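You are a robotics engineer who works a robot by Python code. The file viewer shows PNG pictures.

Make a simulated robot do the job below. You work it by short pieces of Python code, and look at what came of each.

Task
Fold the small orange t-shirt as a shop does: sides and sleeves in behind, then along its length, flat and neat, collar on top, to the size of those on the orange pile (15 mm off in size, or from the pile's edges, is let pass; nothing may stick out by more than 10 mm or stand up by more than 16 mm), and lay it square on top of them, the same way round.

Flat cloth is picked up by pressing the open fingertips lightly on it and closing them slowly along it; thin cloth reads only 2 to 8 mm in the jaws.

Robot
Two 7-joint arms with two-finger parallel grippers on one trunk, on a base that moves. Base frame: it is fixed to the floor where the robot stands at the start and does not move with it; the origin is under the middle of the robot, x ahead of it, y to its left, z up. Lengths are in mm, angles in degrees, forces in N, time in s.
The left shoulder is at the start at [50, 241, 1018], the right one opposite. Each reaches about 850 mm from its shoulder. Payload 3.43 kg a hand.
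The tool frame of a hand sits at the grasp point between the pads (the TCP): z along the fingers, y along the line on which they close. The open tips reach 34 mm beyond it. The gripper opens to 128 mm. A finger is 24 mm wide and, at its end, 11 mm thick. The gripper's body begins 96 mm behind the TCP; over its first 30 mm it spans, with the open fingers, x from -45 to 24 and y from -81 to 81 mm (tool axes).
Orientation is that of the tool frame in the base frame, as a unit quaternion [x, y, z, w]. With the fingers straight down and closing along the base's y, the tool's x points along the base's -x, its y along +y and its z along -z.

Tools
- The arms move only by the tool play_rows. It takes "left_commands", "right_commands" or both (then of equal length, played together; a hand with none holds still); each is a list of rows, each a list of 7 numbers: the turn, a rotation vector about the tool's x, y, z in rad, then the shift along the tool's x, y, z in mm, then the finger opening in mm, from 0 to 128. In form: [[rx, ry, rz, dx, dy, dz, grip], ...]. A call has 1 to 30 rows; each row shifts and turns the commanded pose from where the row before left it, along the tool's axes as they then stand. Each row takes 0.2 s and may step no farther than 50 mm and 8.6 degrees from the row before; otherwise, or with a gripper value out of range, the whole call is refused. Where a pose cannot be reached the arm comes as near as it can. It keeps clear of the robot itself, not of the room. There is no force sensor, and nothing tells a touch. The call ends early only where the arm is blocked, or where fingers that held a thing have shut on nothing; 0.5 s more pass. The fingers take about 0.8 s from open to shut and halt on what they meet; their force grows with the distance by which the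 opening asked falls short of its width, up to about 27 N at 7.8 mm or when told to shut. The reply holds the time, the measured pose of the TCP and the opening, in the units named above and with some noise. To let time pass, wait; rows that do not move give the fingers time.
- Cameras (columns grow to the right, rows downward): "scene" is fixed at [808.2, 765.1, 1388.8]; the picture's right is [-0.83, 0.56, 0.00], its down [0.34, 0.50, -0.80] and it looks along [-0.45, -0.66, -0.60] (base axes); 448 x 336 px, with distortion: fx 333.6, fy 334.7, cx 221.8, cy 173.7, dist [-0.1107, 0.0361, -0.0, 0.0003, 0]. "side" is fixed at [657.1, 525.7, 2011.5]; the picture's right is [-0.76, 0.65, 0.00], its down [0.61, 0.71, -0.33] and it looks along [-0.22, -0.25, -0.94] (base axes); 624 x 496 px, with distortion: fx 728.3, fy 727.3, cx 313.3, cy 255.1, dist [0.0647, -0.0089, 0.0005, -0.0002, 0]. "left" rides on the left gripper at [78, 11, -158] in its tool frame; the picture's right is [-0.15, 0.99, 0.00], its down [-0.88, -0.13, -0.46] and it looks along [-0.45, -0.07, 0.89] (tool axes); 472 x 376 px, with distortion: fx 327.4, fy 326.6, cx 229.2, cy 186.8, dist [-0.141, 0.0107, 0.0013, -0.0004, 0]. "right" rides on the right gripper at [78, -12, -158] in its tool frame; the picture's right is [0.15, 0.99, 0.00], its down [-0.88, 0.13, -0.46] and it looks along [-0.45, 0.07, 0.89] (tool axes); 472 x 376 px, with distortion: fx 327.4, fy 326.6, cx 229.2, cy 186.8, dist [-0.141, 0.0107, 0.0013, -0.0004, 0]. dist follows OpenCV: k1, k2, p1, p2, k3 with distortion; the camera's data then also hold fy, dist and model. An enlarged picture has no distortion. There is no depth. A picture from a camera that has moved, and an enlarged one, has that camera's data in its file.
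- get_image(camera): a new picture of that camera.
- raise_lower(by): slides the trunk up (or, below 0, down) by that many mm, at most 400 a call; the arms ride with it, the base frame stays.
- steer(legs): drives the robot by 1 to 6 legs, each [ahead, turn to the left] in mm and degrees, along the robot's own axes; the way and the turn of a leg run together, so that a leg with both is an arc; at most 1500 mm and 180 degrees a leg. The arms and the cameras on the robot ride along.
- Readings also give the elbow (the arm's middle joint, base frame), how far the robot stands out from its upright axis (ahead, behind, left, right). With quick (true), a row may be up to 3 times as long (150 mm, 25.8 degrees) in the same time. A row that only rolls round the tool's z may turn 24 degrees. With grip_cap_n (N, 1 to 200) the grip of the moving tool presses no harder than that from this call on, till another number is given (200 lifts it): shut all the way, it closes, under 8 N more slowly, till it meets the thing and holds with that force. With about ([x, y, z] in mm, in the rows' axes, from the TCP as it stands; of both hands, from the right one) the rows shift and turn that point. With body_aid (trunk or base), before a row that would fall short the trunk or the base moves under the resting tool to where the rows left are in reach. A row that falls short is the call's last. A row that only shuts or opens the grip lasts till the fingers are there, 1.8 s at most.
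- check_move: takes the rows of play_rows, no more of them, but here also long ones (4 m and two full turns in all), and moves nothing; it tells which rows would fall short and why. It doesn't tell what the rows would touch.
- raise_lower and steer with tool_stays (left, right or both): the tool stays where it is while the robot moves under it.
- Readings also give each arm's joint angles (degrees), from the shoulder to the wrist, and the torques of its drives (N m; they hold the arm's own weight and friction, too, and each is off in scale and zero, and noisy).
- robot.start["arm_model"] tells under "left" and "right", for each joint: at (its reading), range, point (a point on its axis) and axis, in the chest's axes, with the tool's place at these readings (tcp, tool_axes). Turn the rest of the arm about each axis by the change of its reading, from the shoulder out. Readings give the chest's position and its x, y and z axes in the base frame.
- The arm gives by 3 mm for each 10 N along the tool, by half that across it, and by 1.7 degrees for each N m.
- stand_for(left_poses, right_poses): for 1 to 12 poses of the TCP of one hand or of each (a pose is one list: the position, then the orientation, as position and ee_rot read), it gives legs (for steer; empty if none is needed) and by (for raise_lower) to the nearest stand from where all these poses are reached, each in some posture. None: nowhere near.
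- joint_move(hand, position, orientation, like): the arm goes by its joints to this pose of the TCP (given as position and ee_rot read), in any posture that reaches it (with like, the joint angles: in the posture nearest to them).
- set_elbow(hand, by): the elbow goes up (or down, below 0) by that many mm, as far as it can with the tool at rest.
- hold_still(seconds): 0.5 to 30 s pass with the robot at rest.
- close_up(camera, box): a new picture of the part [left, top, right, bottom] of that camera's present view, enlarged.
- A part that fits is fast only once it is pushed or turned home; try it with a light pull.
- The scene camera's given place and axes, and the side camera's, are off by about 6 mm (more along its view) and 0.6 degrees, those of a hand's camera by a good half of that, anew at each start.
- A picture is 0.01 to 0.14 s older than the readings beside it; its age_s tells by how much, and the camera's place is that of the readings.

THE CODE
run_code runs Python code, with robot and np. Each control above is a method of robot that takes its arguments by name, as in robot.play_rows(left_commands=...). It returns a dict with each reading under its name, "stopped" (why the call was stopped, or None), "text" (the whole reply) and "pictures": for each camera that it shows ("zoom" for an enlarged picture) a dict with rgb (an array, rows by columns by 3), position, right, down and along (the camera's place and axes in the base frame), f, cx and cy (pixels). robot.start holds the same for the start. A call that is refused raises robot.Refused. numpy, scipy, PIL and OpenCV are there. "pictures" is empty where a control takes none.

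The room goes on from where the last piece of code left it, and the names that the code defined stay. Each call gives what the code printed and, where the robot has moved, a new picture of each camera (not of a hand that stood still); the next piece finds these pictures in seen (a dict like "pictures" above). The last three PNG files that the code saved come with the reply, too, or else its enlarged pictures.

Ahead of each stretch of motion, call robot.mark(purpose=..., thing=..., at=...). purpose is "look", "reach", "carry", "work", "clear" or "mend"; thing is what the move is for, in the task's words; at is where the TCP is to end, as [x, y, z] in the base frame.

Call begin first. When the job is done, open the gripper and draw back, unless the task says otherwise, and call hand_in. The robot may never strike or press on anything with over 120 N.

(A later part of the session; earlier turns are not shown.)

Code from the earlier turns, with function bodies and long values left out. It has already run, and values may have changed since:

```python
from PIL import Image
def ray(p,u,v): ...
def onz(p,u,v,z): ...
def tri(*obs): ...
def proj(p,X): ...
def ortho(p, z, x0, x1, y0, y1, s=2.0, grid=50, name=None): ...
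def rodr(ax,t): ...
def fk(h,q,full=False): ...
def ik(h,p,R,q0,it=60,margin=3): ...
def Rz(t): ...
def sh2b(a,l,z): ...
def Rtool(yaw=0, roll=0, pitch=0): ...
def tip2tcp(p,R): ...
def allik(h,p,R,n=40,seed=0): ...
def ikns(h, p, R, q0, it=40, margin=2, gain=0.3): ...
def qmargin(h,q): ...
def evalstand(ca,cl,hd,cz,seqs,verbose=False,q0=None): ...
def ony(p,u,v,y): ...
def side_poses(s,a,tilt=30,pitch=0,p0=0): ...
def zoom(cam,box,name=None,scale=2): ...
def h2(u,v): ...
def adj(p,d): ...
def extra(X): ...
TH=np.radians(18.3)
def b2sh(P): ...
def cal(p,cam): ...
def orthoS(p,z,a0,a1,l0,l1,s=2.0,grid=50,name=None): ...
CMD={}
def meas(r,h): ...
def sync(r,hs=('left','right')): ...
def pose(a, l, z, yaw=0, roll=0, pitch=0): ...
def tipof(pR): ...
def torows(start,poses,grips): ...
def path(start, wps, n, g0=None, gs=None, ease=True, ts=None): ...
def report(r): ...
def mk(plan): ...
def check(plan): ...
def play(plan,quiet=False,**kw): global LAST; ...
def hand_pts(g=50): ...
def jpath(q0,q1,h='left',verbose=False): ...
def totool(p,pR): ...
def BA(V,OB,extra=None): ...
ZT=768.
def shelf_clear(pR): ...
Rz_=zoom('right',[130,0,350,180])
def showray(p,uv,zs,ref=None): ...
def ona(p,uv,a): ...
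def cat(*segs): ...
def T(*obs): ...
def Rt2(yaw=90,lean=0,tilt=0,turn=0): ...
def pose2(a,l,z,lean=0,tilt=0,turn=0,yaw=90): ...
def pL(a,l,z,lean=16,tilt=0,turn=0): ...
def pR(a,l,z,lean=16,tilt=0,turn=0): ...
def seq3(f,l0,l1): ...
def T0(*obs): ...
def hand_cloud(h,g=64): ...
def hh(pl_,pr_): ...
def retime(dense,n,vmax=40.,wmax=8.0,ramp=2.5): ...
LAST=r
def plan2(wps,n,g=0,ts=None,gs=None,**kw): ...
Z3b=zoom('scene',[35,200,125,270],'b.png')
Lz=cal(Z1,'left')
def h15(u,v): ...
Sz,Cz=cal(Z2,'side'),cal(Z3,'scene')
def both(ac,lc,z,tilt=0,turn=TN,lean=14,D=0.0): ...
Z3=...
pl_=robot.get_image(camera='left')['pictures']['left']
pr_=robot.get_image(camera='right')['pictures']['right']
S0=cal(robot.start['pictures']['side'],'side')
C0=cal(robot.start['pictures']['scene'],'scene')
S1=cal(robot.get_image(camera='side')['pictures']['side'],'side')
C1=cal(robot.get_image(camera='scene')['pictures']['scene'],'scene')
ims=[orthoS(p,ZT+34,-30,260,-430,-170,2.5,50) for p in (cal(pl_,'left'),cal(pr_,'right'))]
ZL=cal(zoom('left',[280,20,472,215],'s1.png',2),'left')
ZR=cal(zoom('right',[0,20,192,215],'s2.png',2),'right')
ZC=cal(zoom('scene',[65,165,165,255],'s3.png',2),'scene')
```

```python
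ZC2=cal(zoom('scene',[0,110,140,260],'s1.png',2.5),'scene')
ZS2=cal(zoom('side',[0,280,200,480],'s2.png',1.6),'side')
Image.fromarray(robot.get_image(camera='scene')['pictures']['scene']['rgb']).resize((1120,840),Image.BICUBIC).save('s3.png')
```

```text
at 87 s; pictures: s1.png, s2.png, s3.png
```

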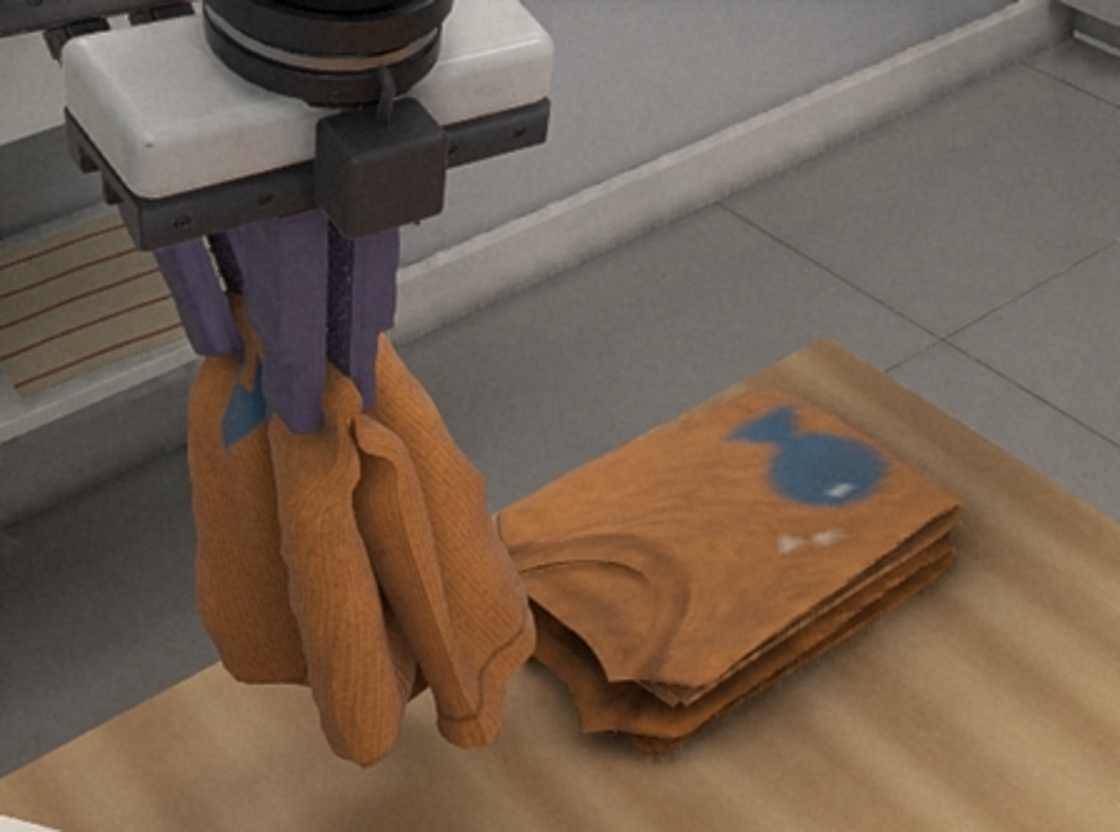

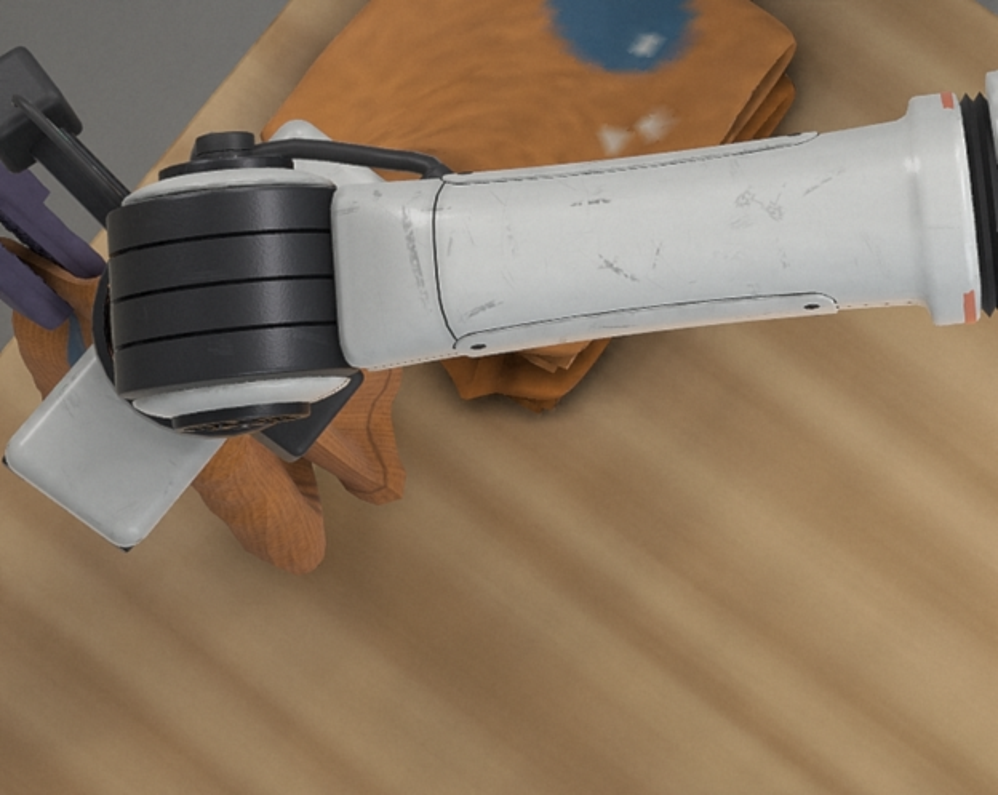

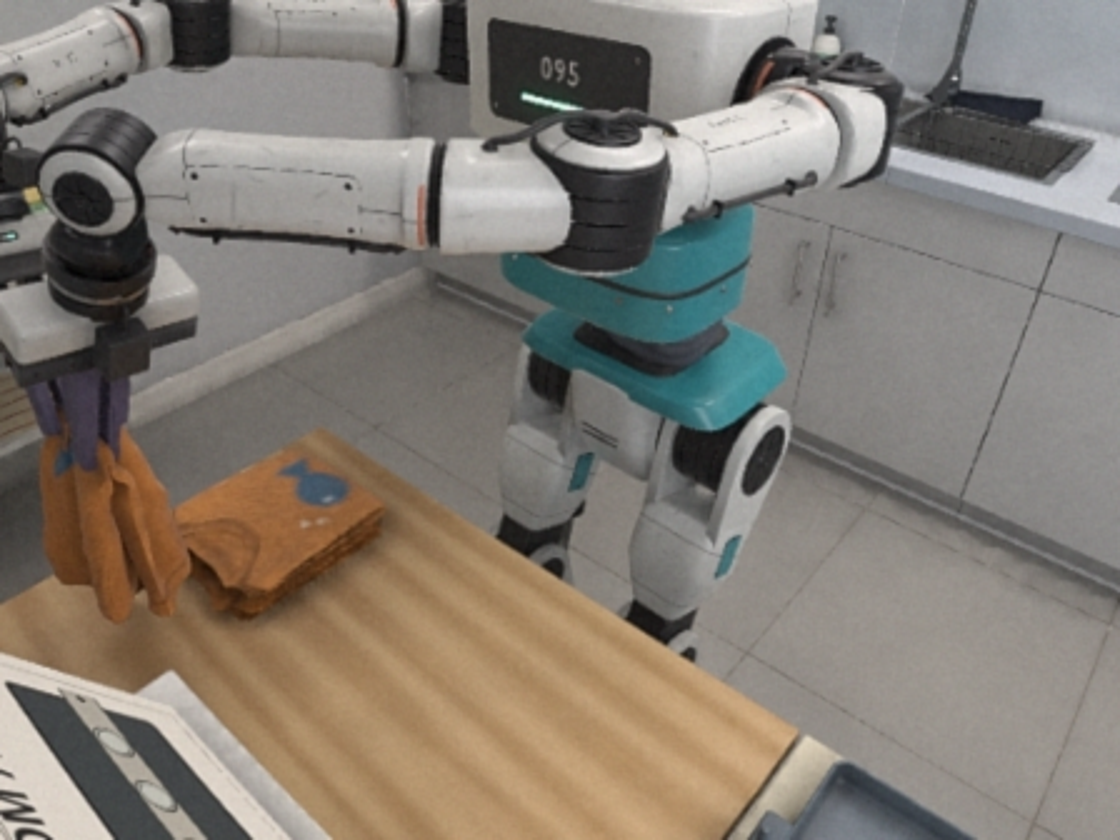

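```python
for nm,Z in (('Z3b',Z3b),):
    for c in (Z,cal(Z,'scene')):
        print(nm,[b2sh(onz(c,*h2(*uv),ZT+34)).round(1) for uv in ((838,98),(885,87))])
print('now',[b2sh(onz(ZC,*h2(*uv),ZT+34)).round(1) for uv in ((508,323),(558,316))])
ims=[]
for nm,c in (('Cz',Cz),('Z3',cal(Z3,'scene')),('Z3b',cal(Z3b,'scene')),('now',ZC)):
    ims.append(orthoS(c,ZT+34,-10,260,-410,-170,2.2,50))
Image.fromarray(np.vstack([np.hstack(ims[:2]),np.hstack(ims[2:])])).save('s1.png')
```

```text
Z3b [array([ 105.7, -245.7,  802. ]), array([  94.7, -238.8,  802. ])]
Z3b [array([ 102.8, -252. ,  802. ]), array([  91.5, -245.1,  802. ])]
now [array([  96.3, -251.6,  802. ]), array([  82.8, -240.4,  802. ])]
at 87 s; pictures: s1.png
```

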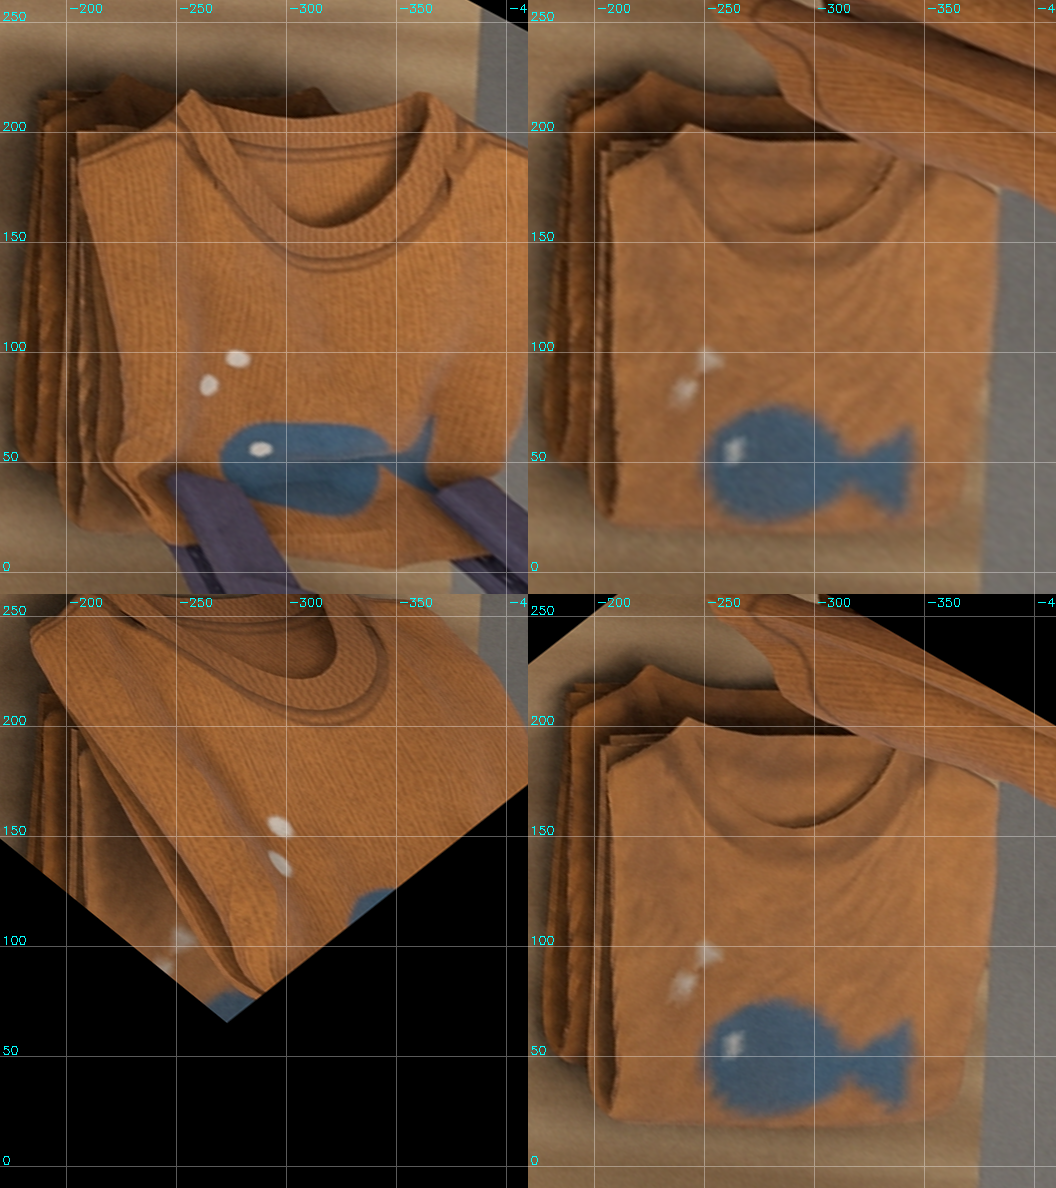

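```python
def hs(u,v,s):return ((u+.5)/s-.5,(v+.5)/s-.5)
print('left shoulder bottom',T0((ZC2,*hs(365,765,2.5)),(ZS2,*hs(305,572,1.6))))
print('hem left corner',T0((ZC2,*hs(487,746,2.5)),(ZS2,*hs(400,498,1.6))))
print('hem left corner2',T0((ZC2,*hs(445,742,2.5)),(ZS2,*hs(365,500,1.6))))
for l_ in (-300,-340,-370):
    o,d=ray(ZC2,*hs(235,681,2.5));o=b2sh(o);d=Rz(TH).T@d;t=(l_-o[1])/d[1];print('right bottom at l',l_,(o+t*d-[0,0,ZT]).round())
for h in('left','right'):print(h,(b2sh(tipof(CMD[h]))-[0,0,ZT]).round(1))
print(LAST['text'])
```

```text
left shoulder bottom (array([ 305.8, -241.7,   72.7]), array([0., 0.]))
hem left corner (array([ 264. , -233.8,   51.5]), array([0.1, 0.1]))
hem left corner2 (array([ 273.2, -245.2,   54.7]), array([1.5, 1.5]))
right bottom at l -300 [ 321. -300.   95.]
right bottom at l -340 [ 313. -340.   62.]
right bottom at l -370 [ 308. -370.   37.]
left [-407.5 -471.3 -550.5]
right [-426.3 -525.3 -549.5]
clock: 85.8
left_position: [826.9, 145.1, 1016.2]
left_ee_rot: [0.78, -0.593, 0.192, 0.056]
left_finger_gap: 7.2
left_joint angles: [91.2, 0.3, -84.0, 45.8, -84.8, 73.7, -43.1]
left_joint torques: [15.92, -0.55, 7.89, 1.89, 0.18, -0.86, 0.1]
left_elbow: [508.0, 362.0, 1208.0]
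right_position: [851.8, 65.3, 1017.8]
right_ee_rot: [0.569, 0.798, 0.167, -0.11]
right_finger_gap: 6.9
right_joint angles: [99.2, 27.2, -101.5, 57.9, -62.4, 72.3, -68.9]
right_joint torques: [16.83, -1.35, 5.97, -1.04, 0.57, -0.41, 0.1]
right_elbow: [616.0, -217.0, 1240.0]
left joints allow a turn about the tool's z of: [130.0, -210.0]
right joints allow a turn about the tool's z of: [260.0, -100.0]
trunk travel left (down, up): [-371.0, 30.0]
robot x, y, heading: [205.9, 61.2, 13.5]
stands out: [680.0, 280.0, 290.0, 430.0]
chest position: [209.1, 62.1, 1199.0]
chest axes: [[0.9733, 0.2297, 0.0], [-0.2297, 0.9733, 0.0001], [0.0, 0.0, 1.0]]
at 87 s; pictures: none, as the robot has not moved
```

```python
ims=[orthoS(p,ZT+50,-20,250,-420,-170,2.3,50) for p in (Sz,Cz,Lz,Rz_)]
Image.fromarray(np.vstack([np.hstack(ims[:2]),np.hstack(ims[2:])])).save('s1.png')
```

```text
at 87 s; pictures: s1.png
```

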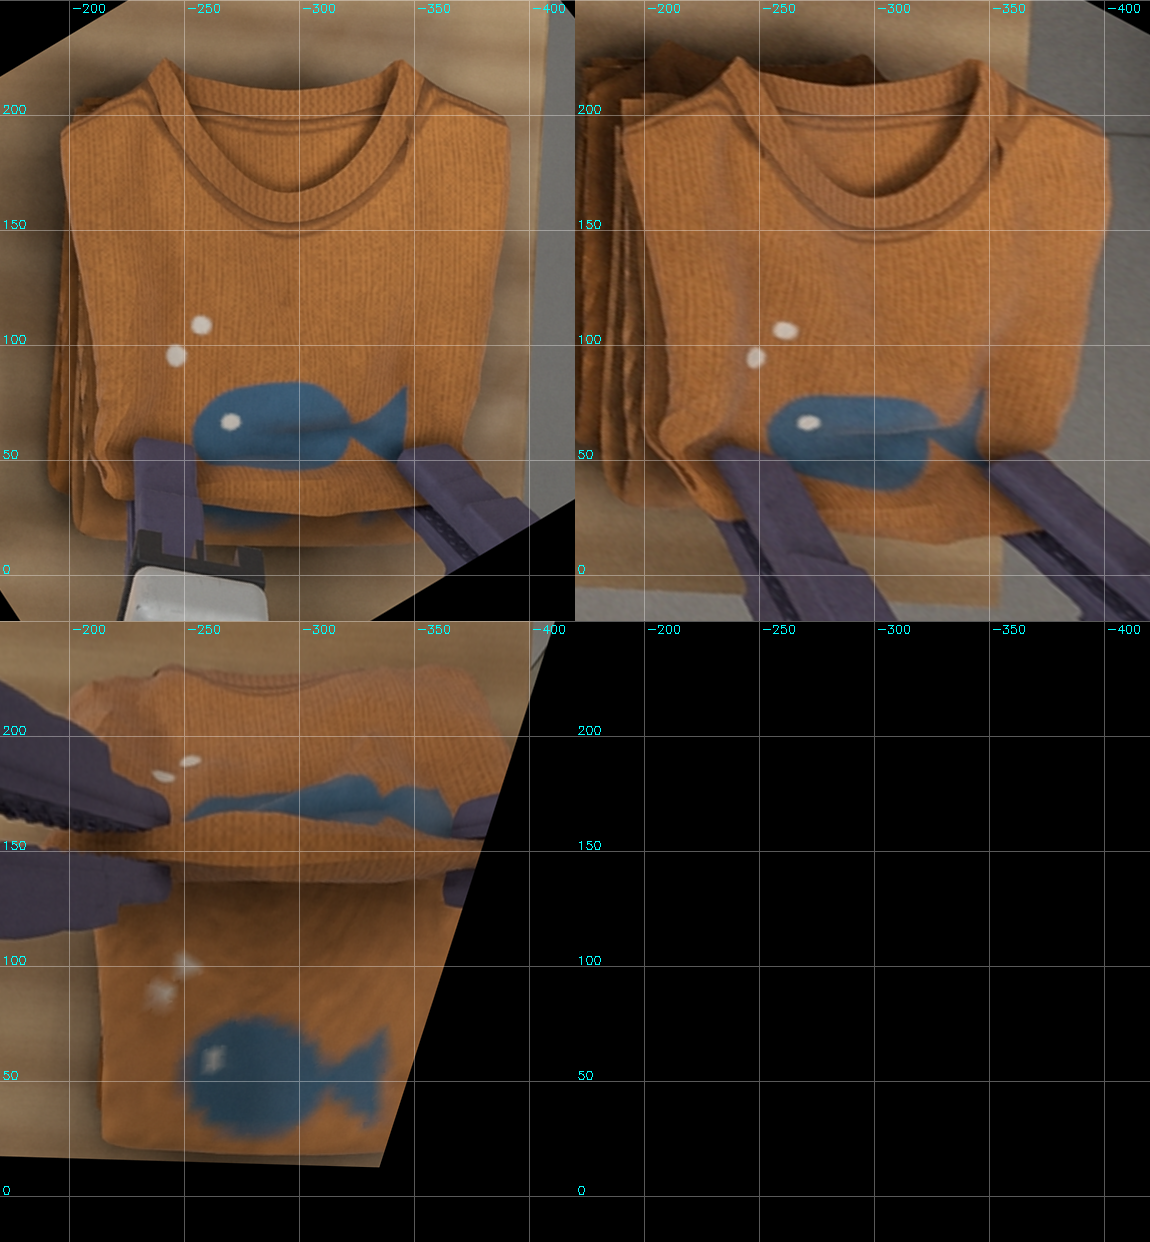

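```python
wp=[(263,-297.5,206,8,-1.4,23.5,17),(258,-298,188,8,-1.8,24,12)]
pl=plan2(wp,5)
rr=check(pl)
print([hh(a_,b_) for a_,b_ in zip(pl['left'][0],pl['right'][0])],[round(shelf_clear(p)) for p in pl['left'][0]])
```

```text
left_commands 5 max step 11.9 1.1
right_commands 5 max step 12.4 1.0
every row is in reach
[43, 58, 64, 67, 67] [189, 178, 175, 175, 175]
at 87 s; pictures: scene, side
```

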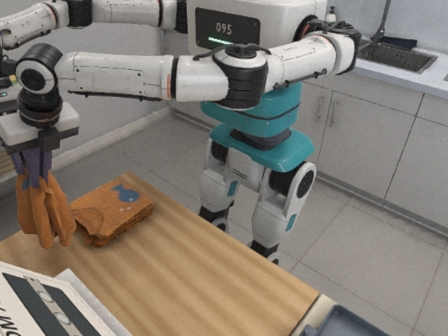

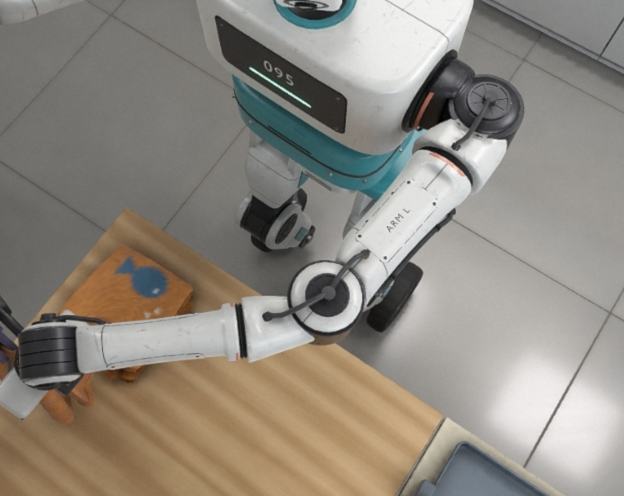

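```python
robot.mark(purpose='mend',thing='small orange t-shirt',at=[float(x) for x in pl['right'][0][-1][0].round()])
r=play(pl)
ZC2=cal(zoom('scene',[0,120,140,270],'s1.png',2.2),'scene')
ZS2=cal(zoom('side',[0,280,200,480],'s2.png',1.5),'side')
```

```text
left tip [ 259.4 -254.4  187.3] err [ 0.2 -1.1 -0.2] rot [ 0.2  0.2 -0.1] gap 7.2 q [ 87.   5. -84.  52. -85.  70. -44.] tq [16.03, -0.56, 8.62, 1.27, 0.13, -0.45, 0.02]
right tip [ 256.4 -343.4  188.4] err [-0.3 -0.8 -0.2] rot [-0.  -0.2  0.1] gap 6.8 q [  96.   31. -103.   60.  -61.   68.  -72.] tq [16.57, -0.49, 5.82, -1.24, 0.42, -0.12, 0.01]
clock 87.9 stopped None chest [209.1, 62.1, 1199.2] [205.9, 61.2, 13.5]
at 89 s; pictures: scene, right, left, side, s1.png, s2.png
```

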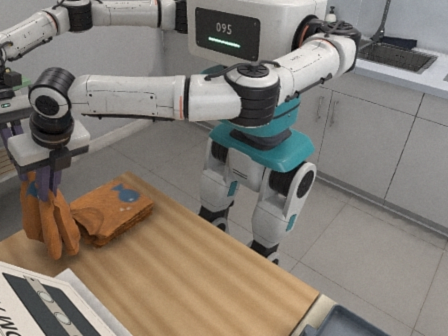

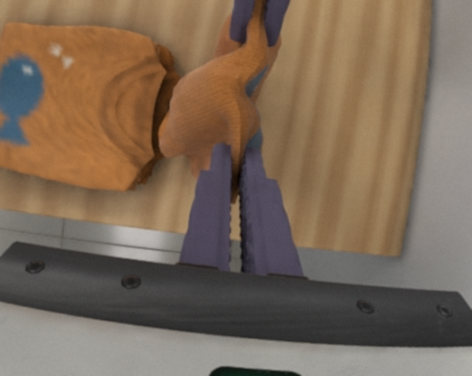

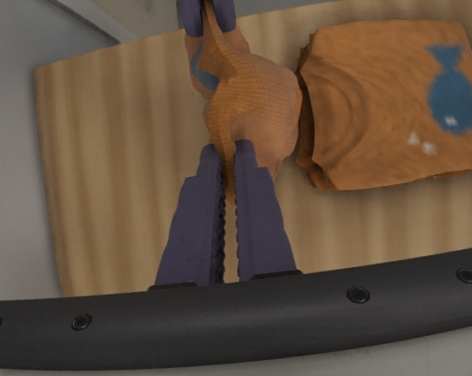

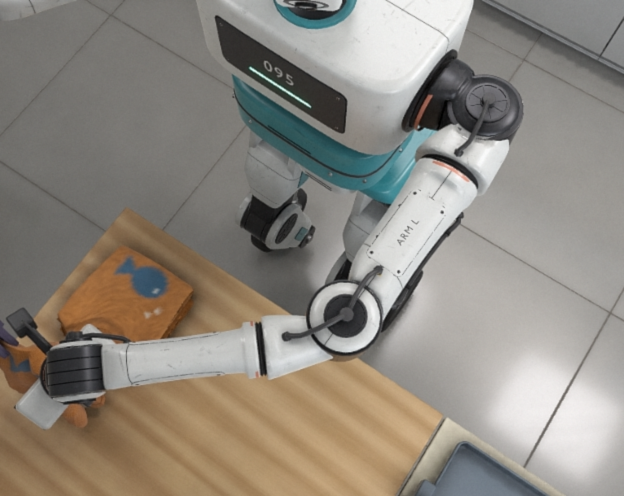

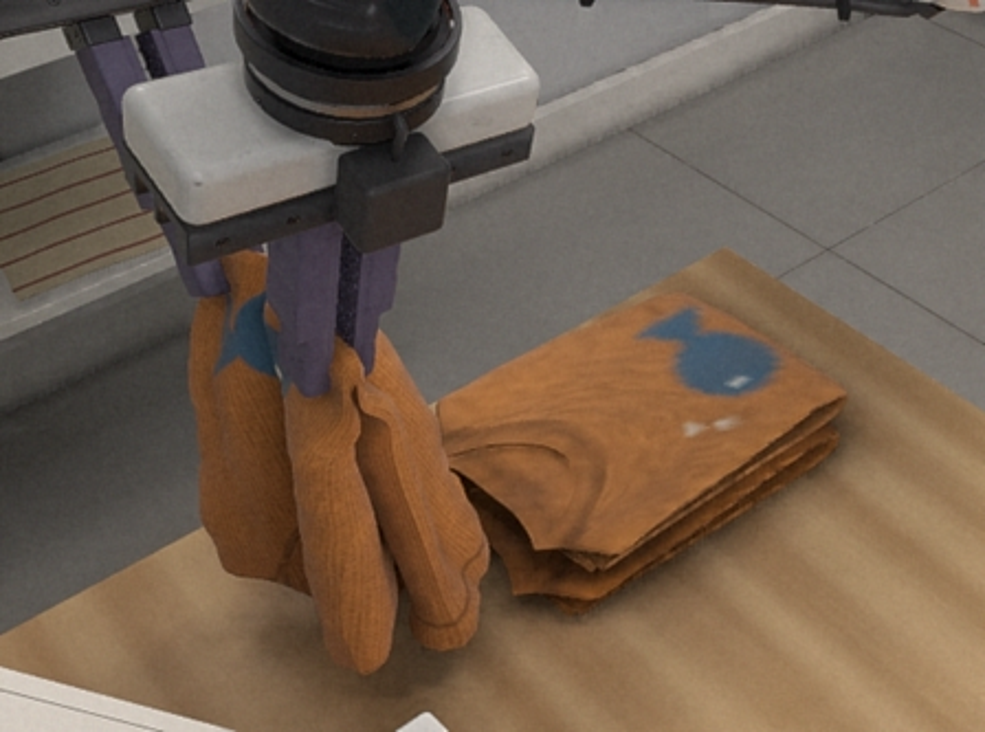

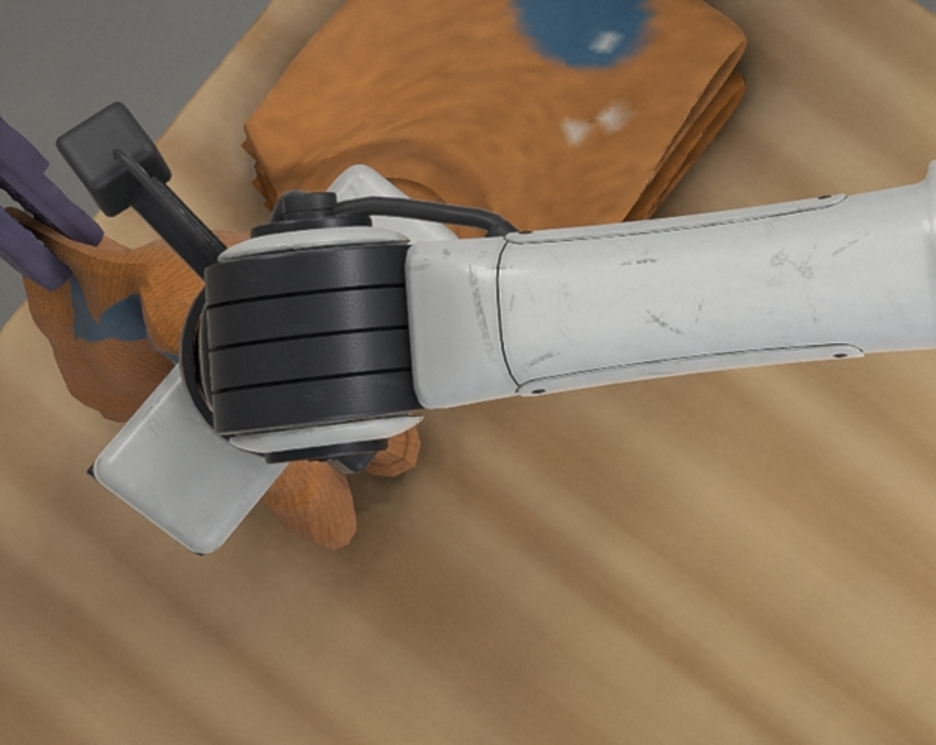

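```python
print('left shoulder bottom',T0((ZC2,*hs(367,673,2.2)),(ZS2,*hs(340,548,1.5))))
print('right shoulder bottom',T0((ZC2,*hs(226,571,2.2)),(ZS2,*hs(108,419,1.5))))
print('hem left corner',T0((ZC2,*hs(462,648,2.2)),(ZS2,*hs(412,467,1.5))))
ZL=cal(zoom('left',[150,0,340,220],'s1.png',2),'left')
ZR=cal(zoom('right',[130,0,320,220],'s2.png',2),'right')
```

```text
left shoulder bottom (array([ 300.3, -229.4,   41.7]), array([0.2, 0.2]))
right shoulder bottom (array([ 308.2, -353.7,   32.2]), array([0.4, 0.4]))
hem left corner (array([ 257.3, -231.3,   16.7]), array([0.3, 0.3]))
at 89 s; pictures: s1.png, s2.png
```

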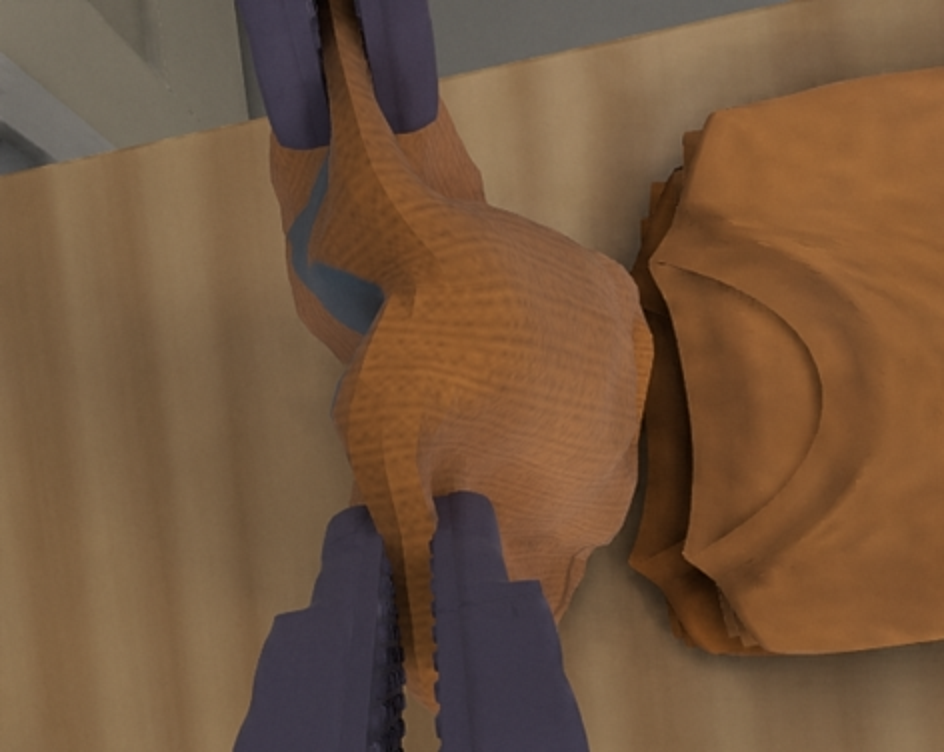

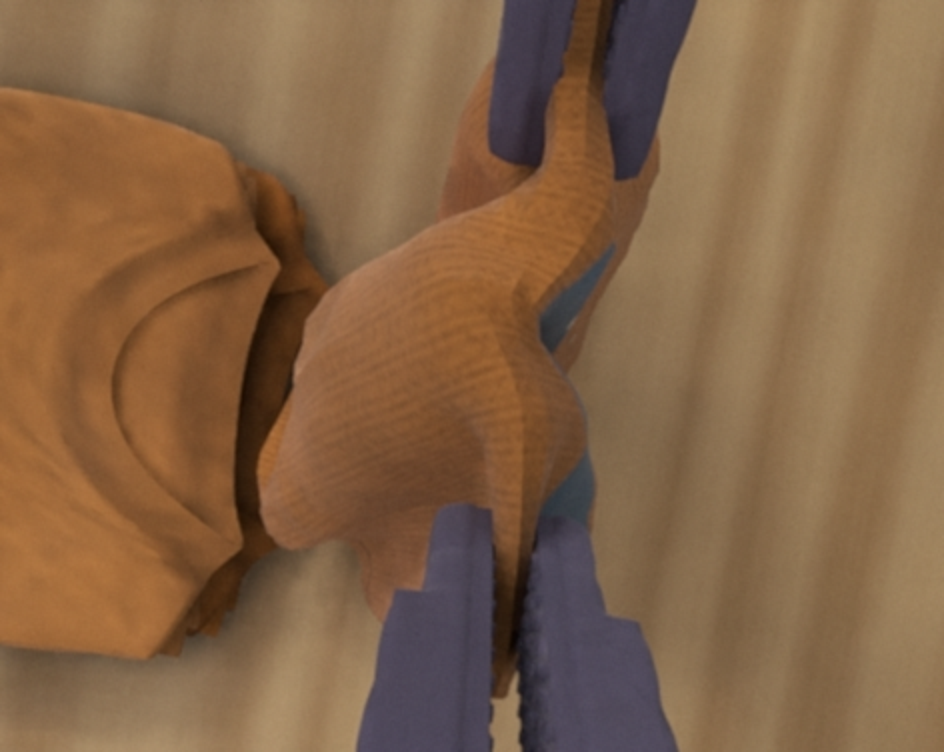

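```python
wp=[(215,-297.5,178,10,-1.8,24,12),(168,-296.5,166,14,-1.8,24,12),(128,-295,143,18,-1.8,24,12),(94,-293.5,110,23,-1.8,23.5,11.5)]
pl=plan2(wp,11)
rr=check(pl)
print([hh(a_,b_) for a_,b_ in zip(pl['left'][0],pl['right'][0])])
if 'every row is in reach' in rr['text']:
    robot.mark(purpose='mend',thing='small orange t-shirt',at=[float(x) for x in pl['right'][0][-1][0].round()])
    r=play(pl)
    ZC2=cal(zoom('scene',[35,150,175,275],'s1.png',2.2),'scene')
    ZS2=cal(zoom('side',[15,240,205,420],'s2.png',1.6),'side')
```

```text
left_commands 11 max step 24.5 2.1
right_commands 11 max step 24.5 2.1
every row is in reach
[67, 67, 67, 67, 67, 67, 67, 68, 68, 68, 68]
left tip [  95.7 -248.8  109.7] err [ 0.2 -0.5  0.2] rot [ 0.1 -0.2  0.1] gap 7.2 q [  83.   20. -100.  110. -128.   60.   10.] tq [11.88, -0.51, 10.4, 1.88, -0.41, -0.49, 0.0]
right tip [  92.3 -338.6  109.7] err [-0.4  0.  -0.9] rot [ 0.  -0.3 -0. ] gap 6.8 q [  97.   62. -117.  121. -107.   38.  -33.] tq [9.82, -0.67, 5.7, 0.32, -0.11, -0.62, 0.01]
clock 92.4 stopped None chest [209.1, 62.2, 1199.9] [205.9, 61.2, 13.5]
at 93 s; pictures: scene, right, left, side, s1.png, s2.png
```

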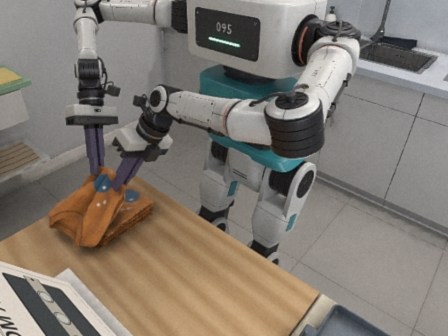

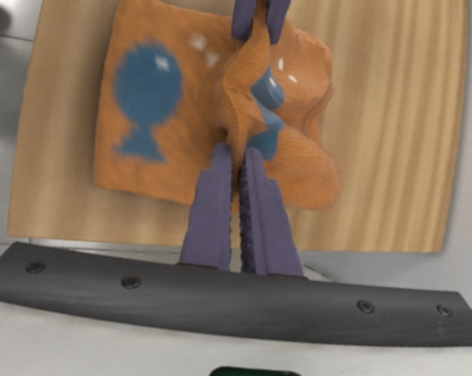

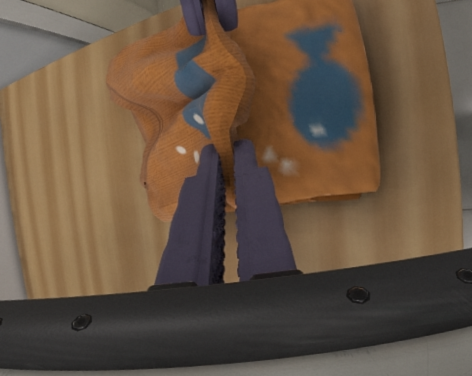

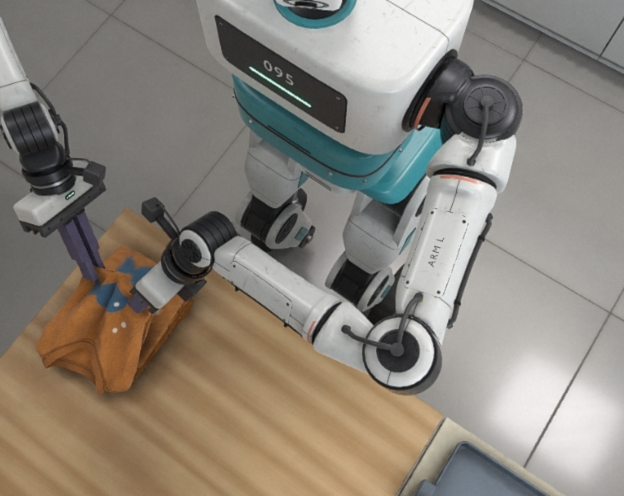

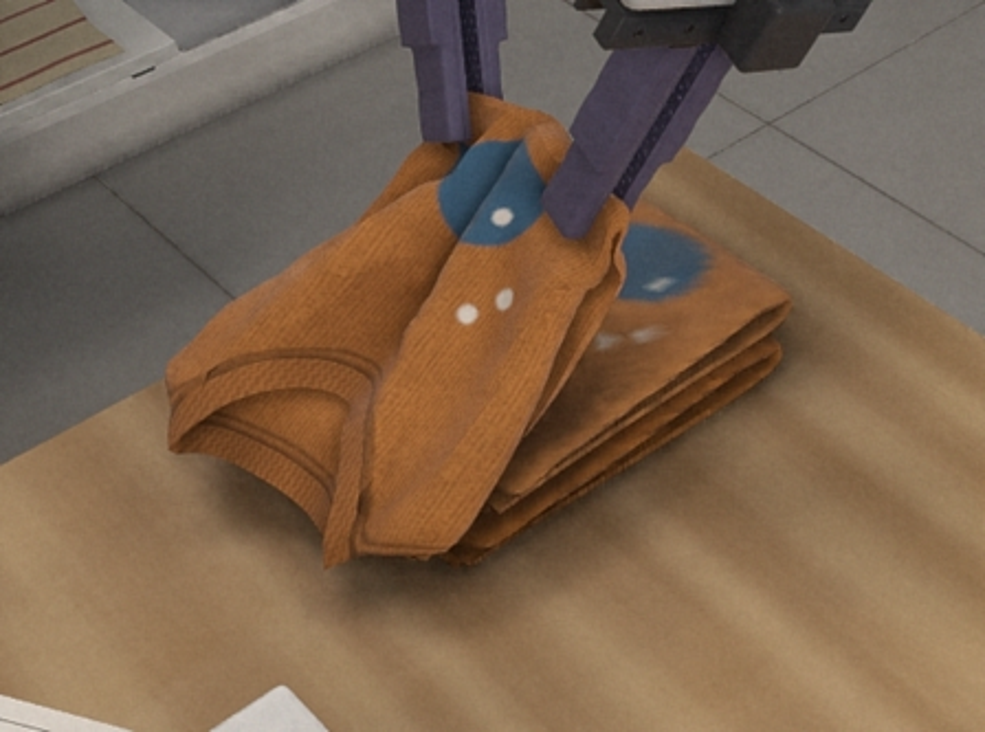

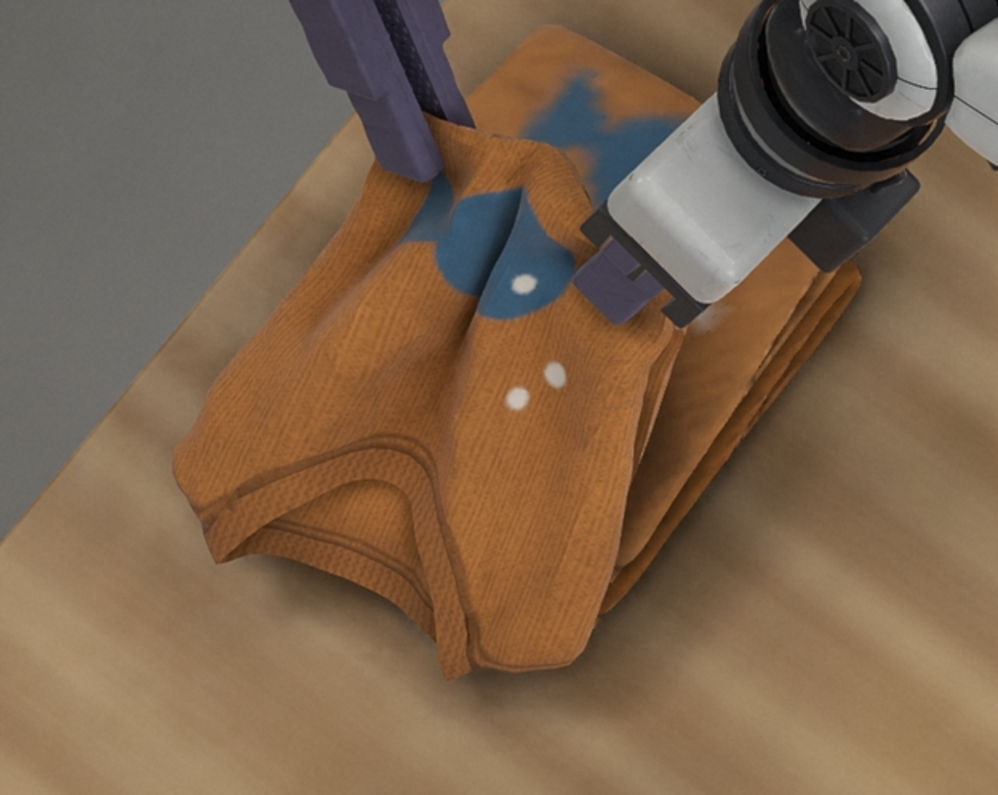

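```python
print('tip L',T0((ZC2,*hs(327,568,2.2)),(ZS2,*hs(448,680,1.6))))
print('tip R',T0((ZC2,*hs(170,451,2.2)),(ZS2,*hs(217,563,1.6))))
print('shoulder L',T0((ZC2,*hs(447,551,2.2)),(ZS2,*hs(572,664,1.6))))
print('shoulder R',T0((ZC2,*hs(166,385,2.2)),(ZS2,*hs(173,470,1.6))))
print('bub2',T0((ZC2,*hs(467,314,2.2)),(ZS2,*hs(517,398,1.6))))
print('pile eye',b2sh(onz(ZC2,*hs(659,285,2.2),ZT+32.3)).round(1))
ims=[orthoS(p,ZT+40,-20,270,-420,-170,2.3,50) for p in (ZS2,ZC2)]
Image.fromarray(np.hstack(ims)).save('s1.png')
ZL=cal(zoom('left',[90,0,400,240],'s2.png',2),'left')
ZR=cal(zoom('right',[80,0,390,240],'s3.png',2),'right')
```

```text
tip L (array([ 246. , -247.3,   18.4]), array([0.2, 0.2]))
tip R (array([ 255.4, -343.8,   32.7]), array([0.2, 0.2]))
shoulder L (array([ 215.9, -206.1,   30.7]), array([1.7, 1.7]))
shoulder R (array([ 236.1, -378.9,   36.1]), array([0.6, 0.6]))
bub2 (array([ 148.3, -267.3,   78.8]), array([0.1, 0.1]))
pile eye [  54.5 -264.7  800.3]
at 93 s; pictures: s1.png, s2.png, s3.png
```

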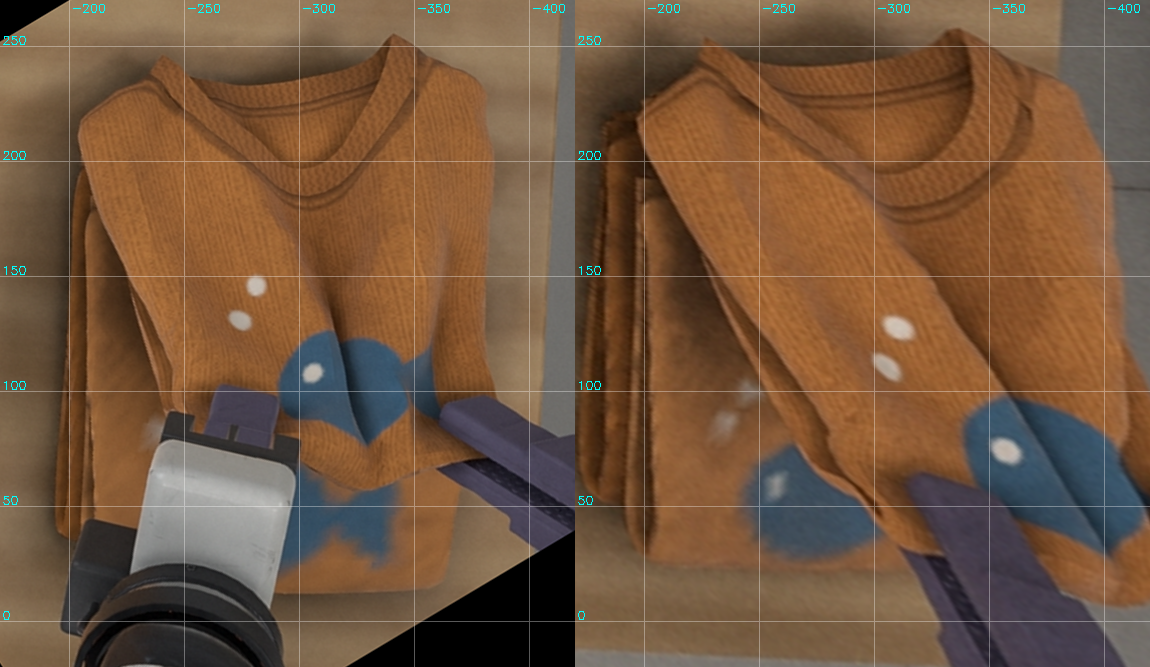

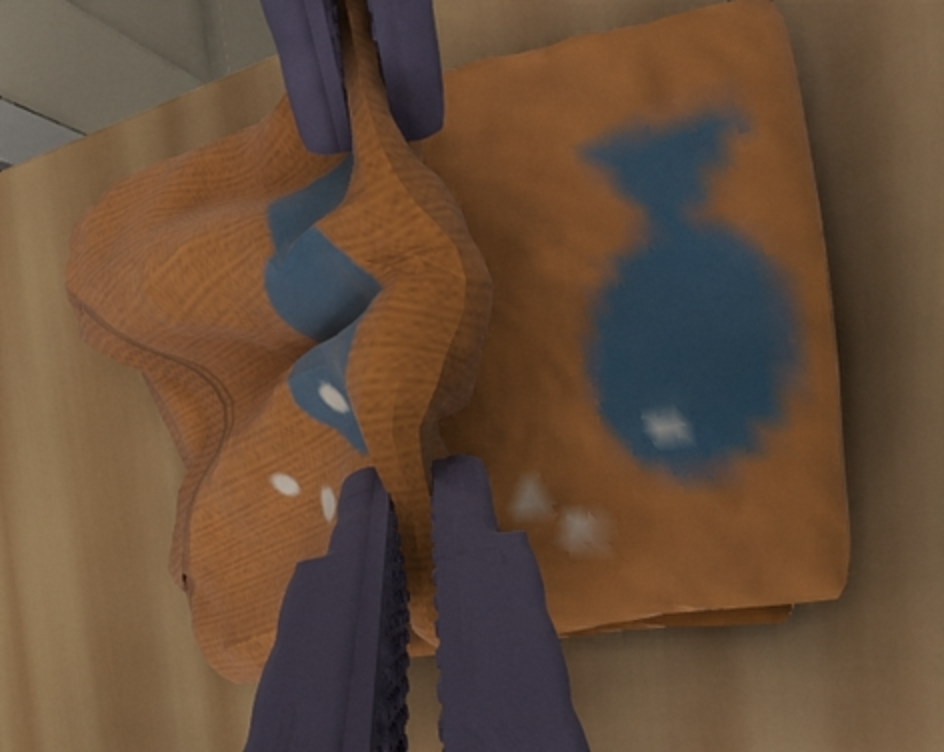

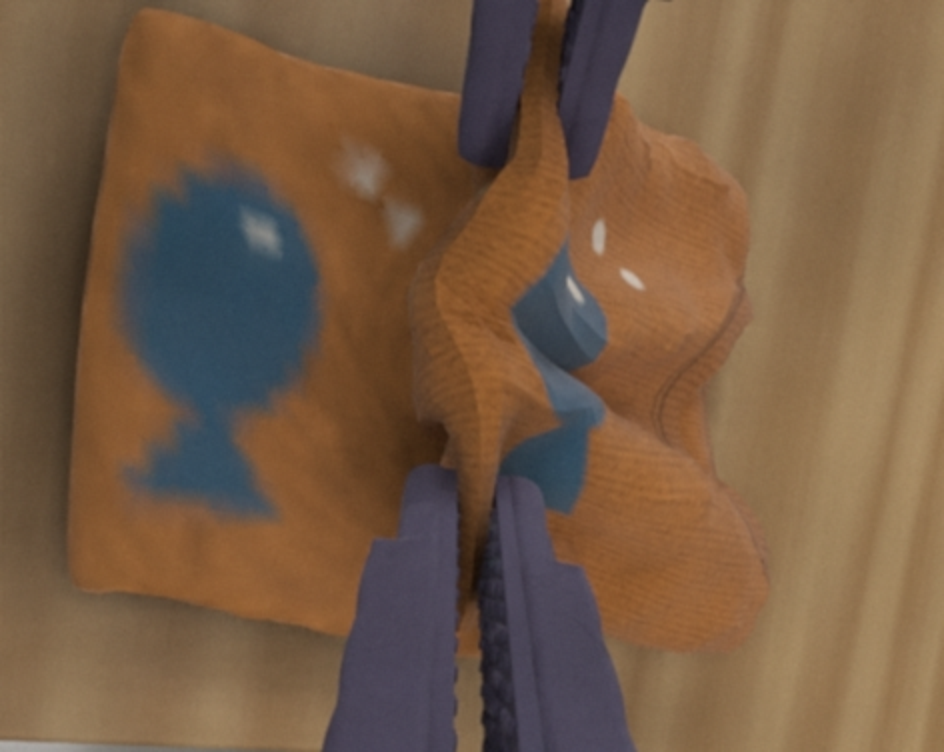

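```python
wp=[(66,-292.5,82,26.5,-1.8,22.5,10.5),(48,-291.5,64,29,-1.8,19,5),(37,-291,56,30,-1.8,16,0)]
pl=plan2(wp,8)
rr=check(pl)
print([hh(a_,b_) for a_,b_ in zip(pl['left'][0],pl['right'][0])])
if 'every row is in reach' in rr['text']:
    robot.mark(purpose='mend',thing='small orange t-shirt',at=[float(x) for x in pl['right'][0][-1][0].round()])
    r=play(pl)
    ZC2=cal(zoom('scene',[45,160,175,265],'s1.png',2.2),'scene')
    ZS2=cal(zoom('side',[25,235,205,400],'s2.png',1.6),'side')
    ims=[orthoS(p,ZT+50,-20,250,-420,-170,2.3,50) for p in (ZS2,ZC2)]
    Image.fromarray(np.hstack(ims)).save('s3.png')
```

```text
left_commands 8 max step 16.7 2.6
right_commands 8 max step 16.8 2.6
every row is in reach
[67, 67, 68, 69, 58, 49, 44, 42]
left tip [  39.6 -234.7   55.6] err [ 1.  -0.1  0.1] rot [-0.   0.1 -0.3] gap 7.2 q [  75.   13. -107.  117. -148.   76.   25.] tq [9.98, -0.04, 8.86, 2.66, -0.44, 0.05, 0.0]
right tip [  34.8 -347.8   55.6] err [-0.5 -0.3 -0.9] rot [ 0.  -0.2  0.1] gap 6.8 q [  80.   66. -116.  134. -150.   46.   -6.] tq [8.04, 0.37, 4.82, 1.51, -0.23, 0.02, -0.04]
clock 94.8 stopped None chest [209.1, 62.2, 1199.9] [205.9, 61.2, 13.5]
at 95 s; pictures: scene, right, left, side, s1.png, s2.png, s3.png
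```

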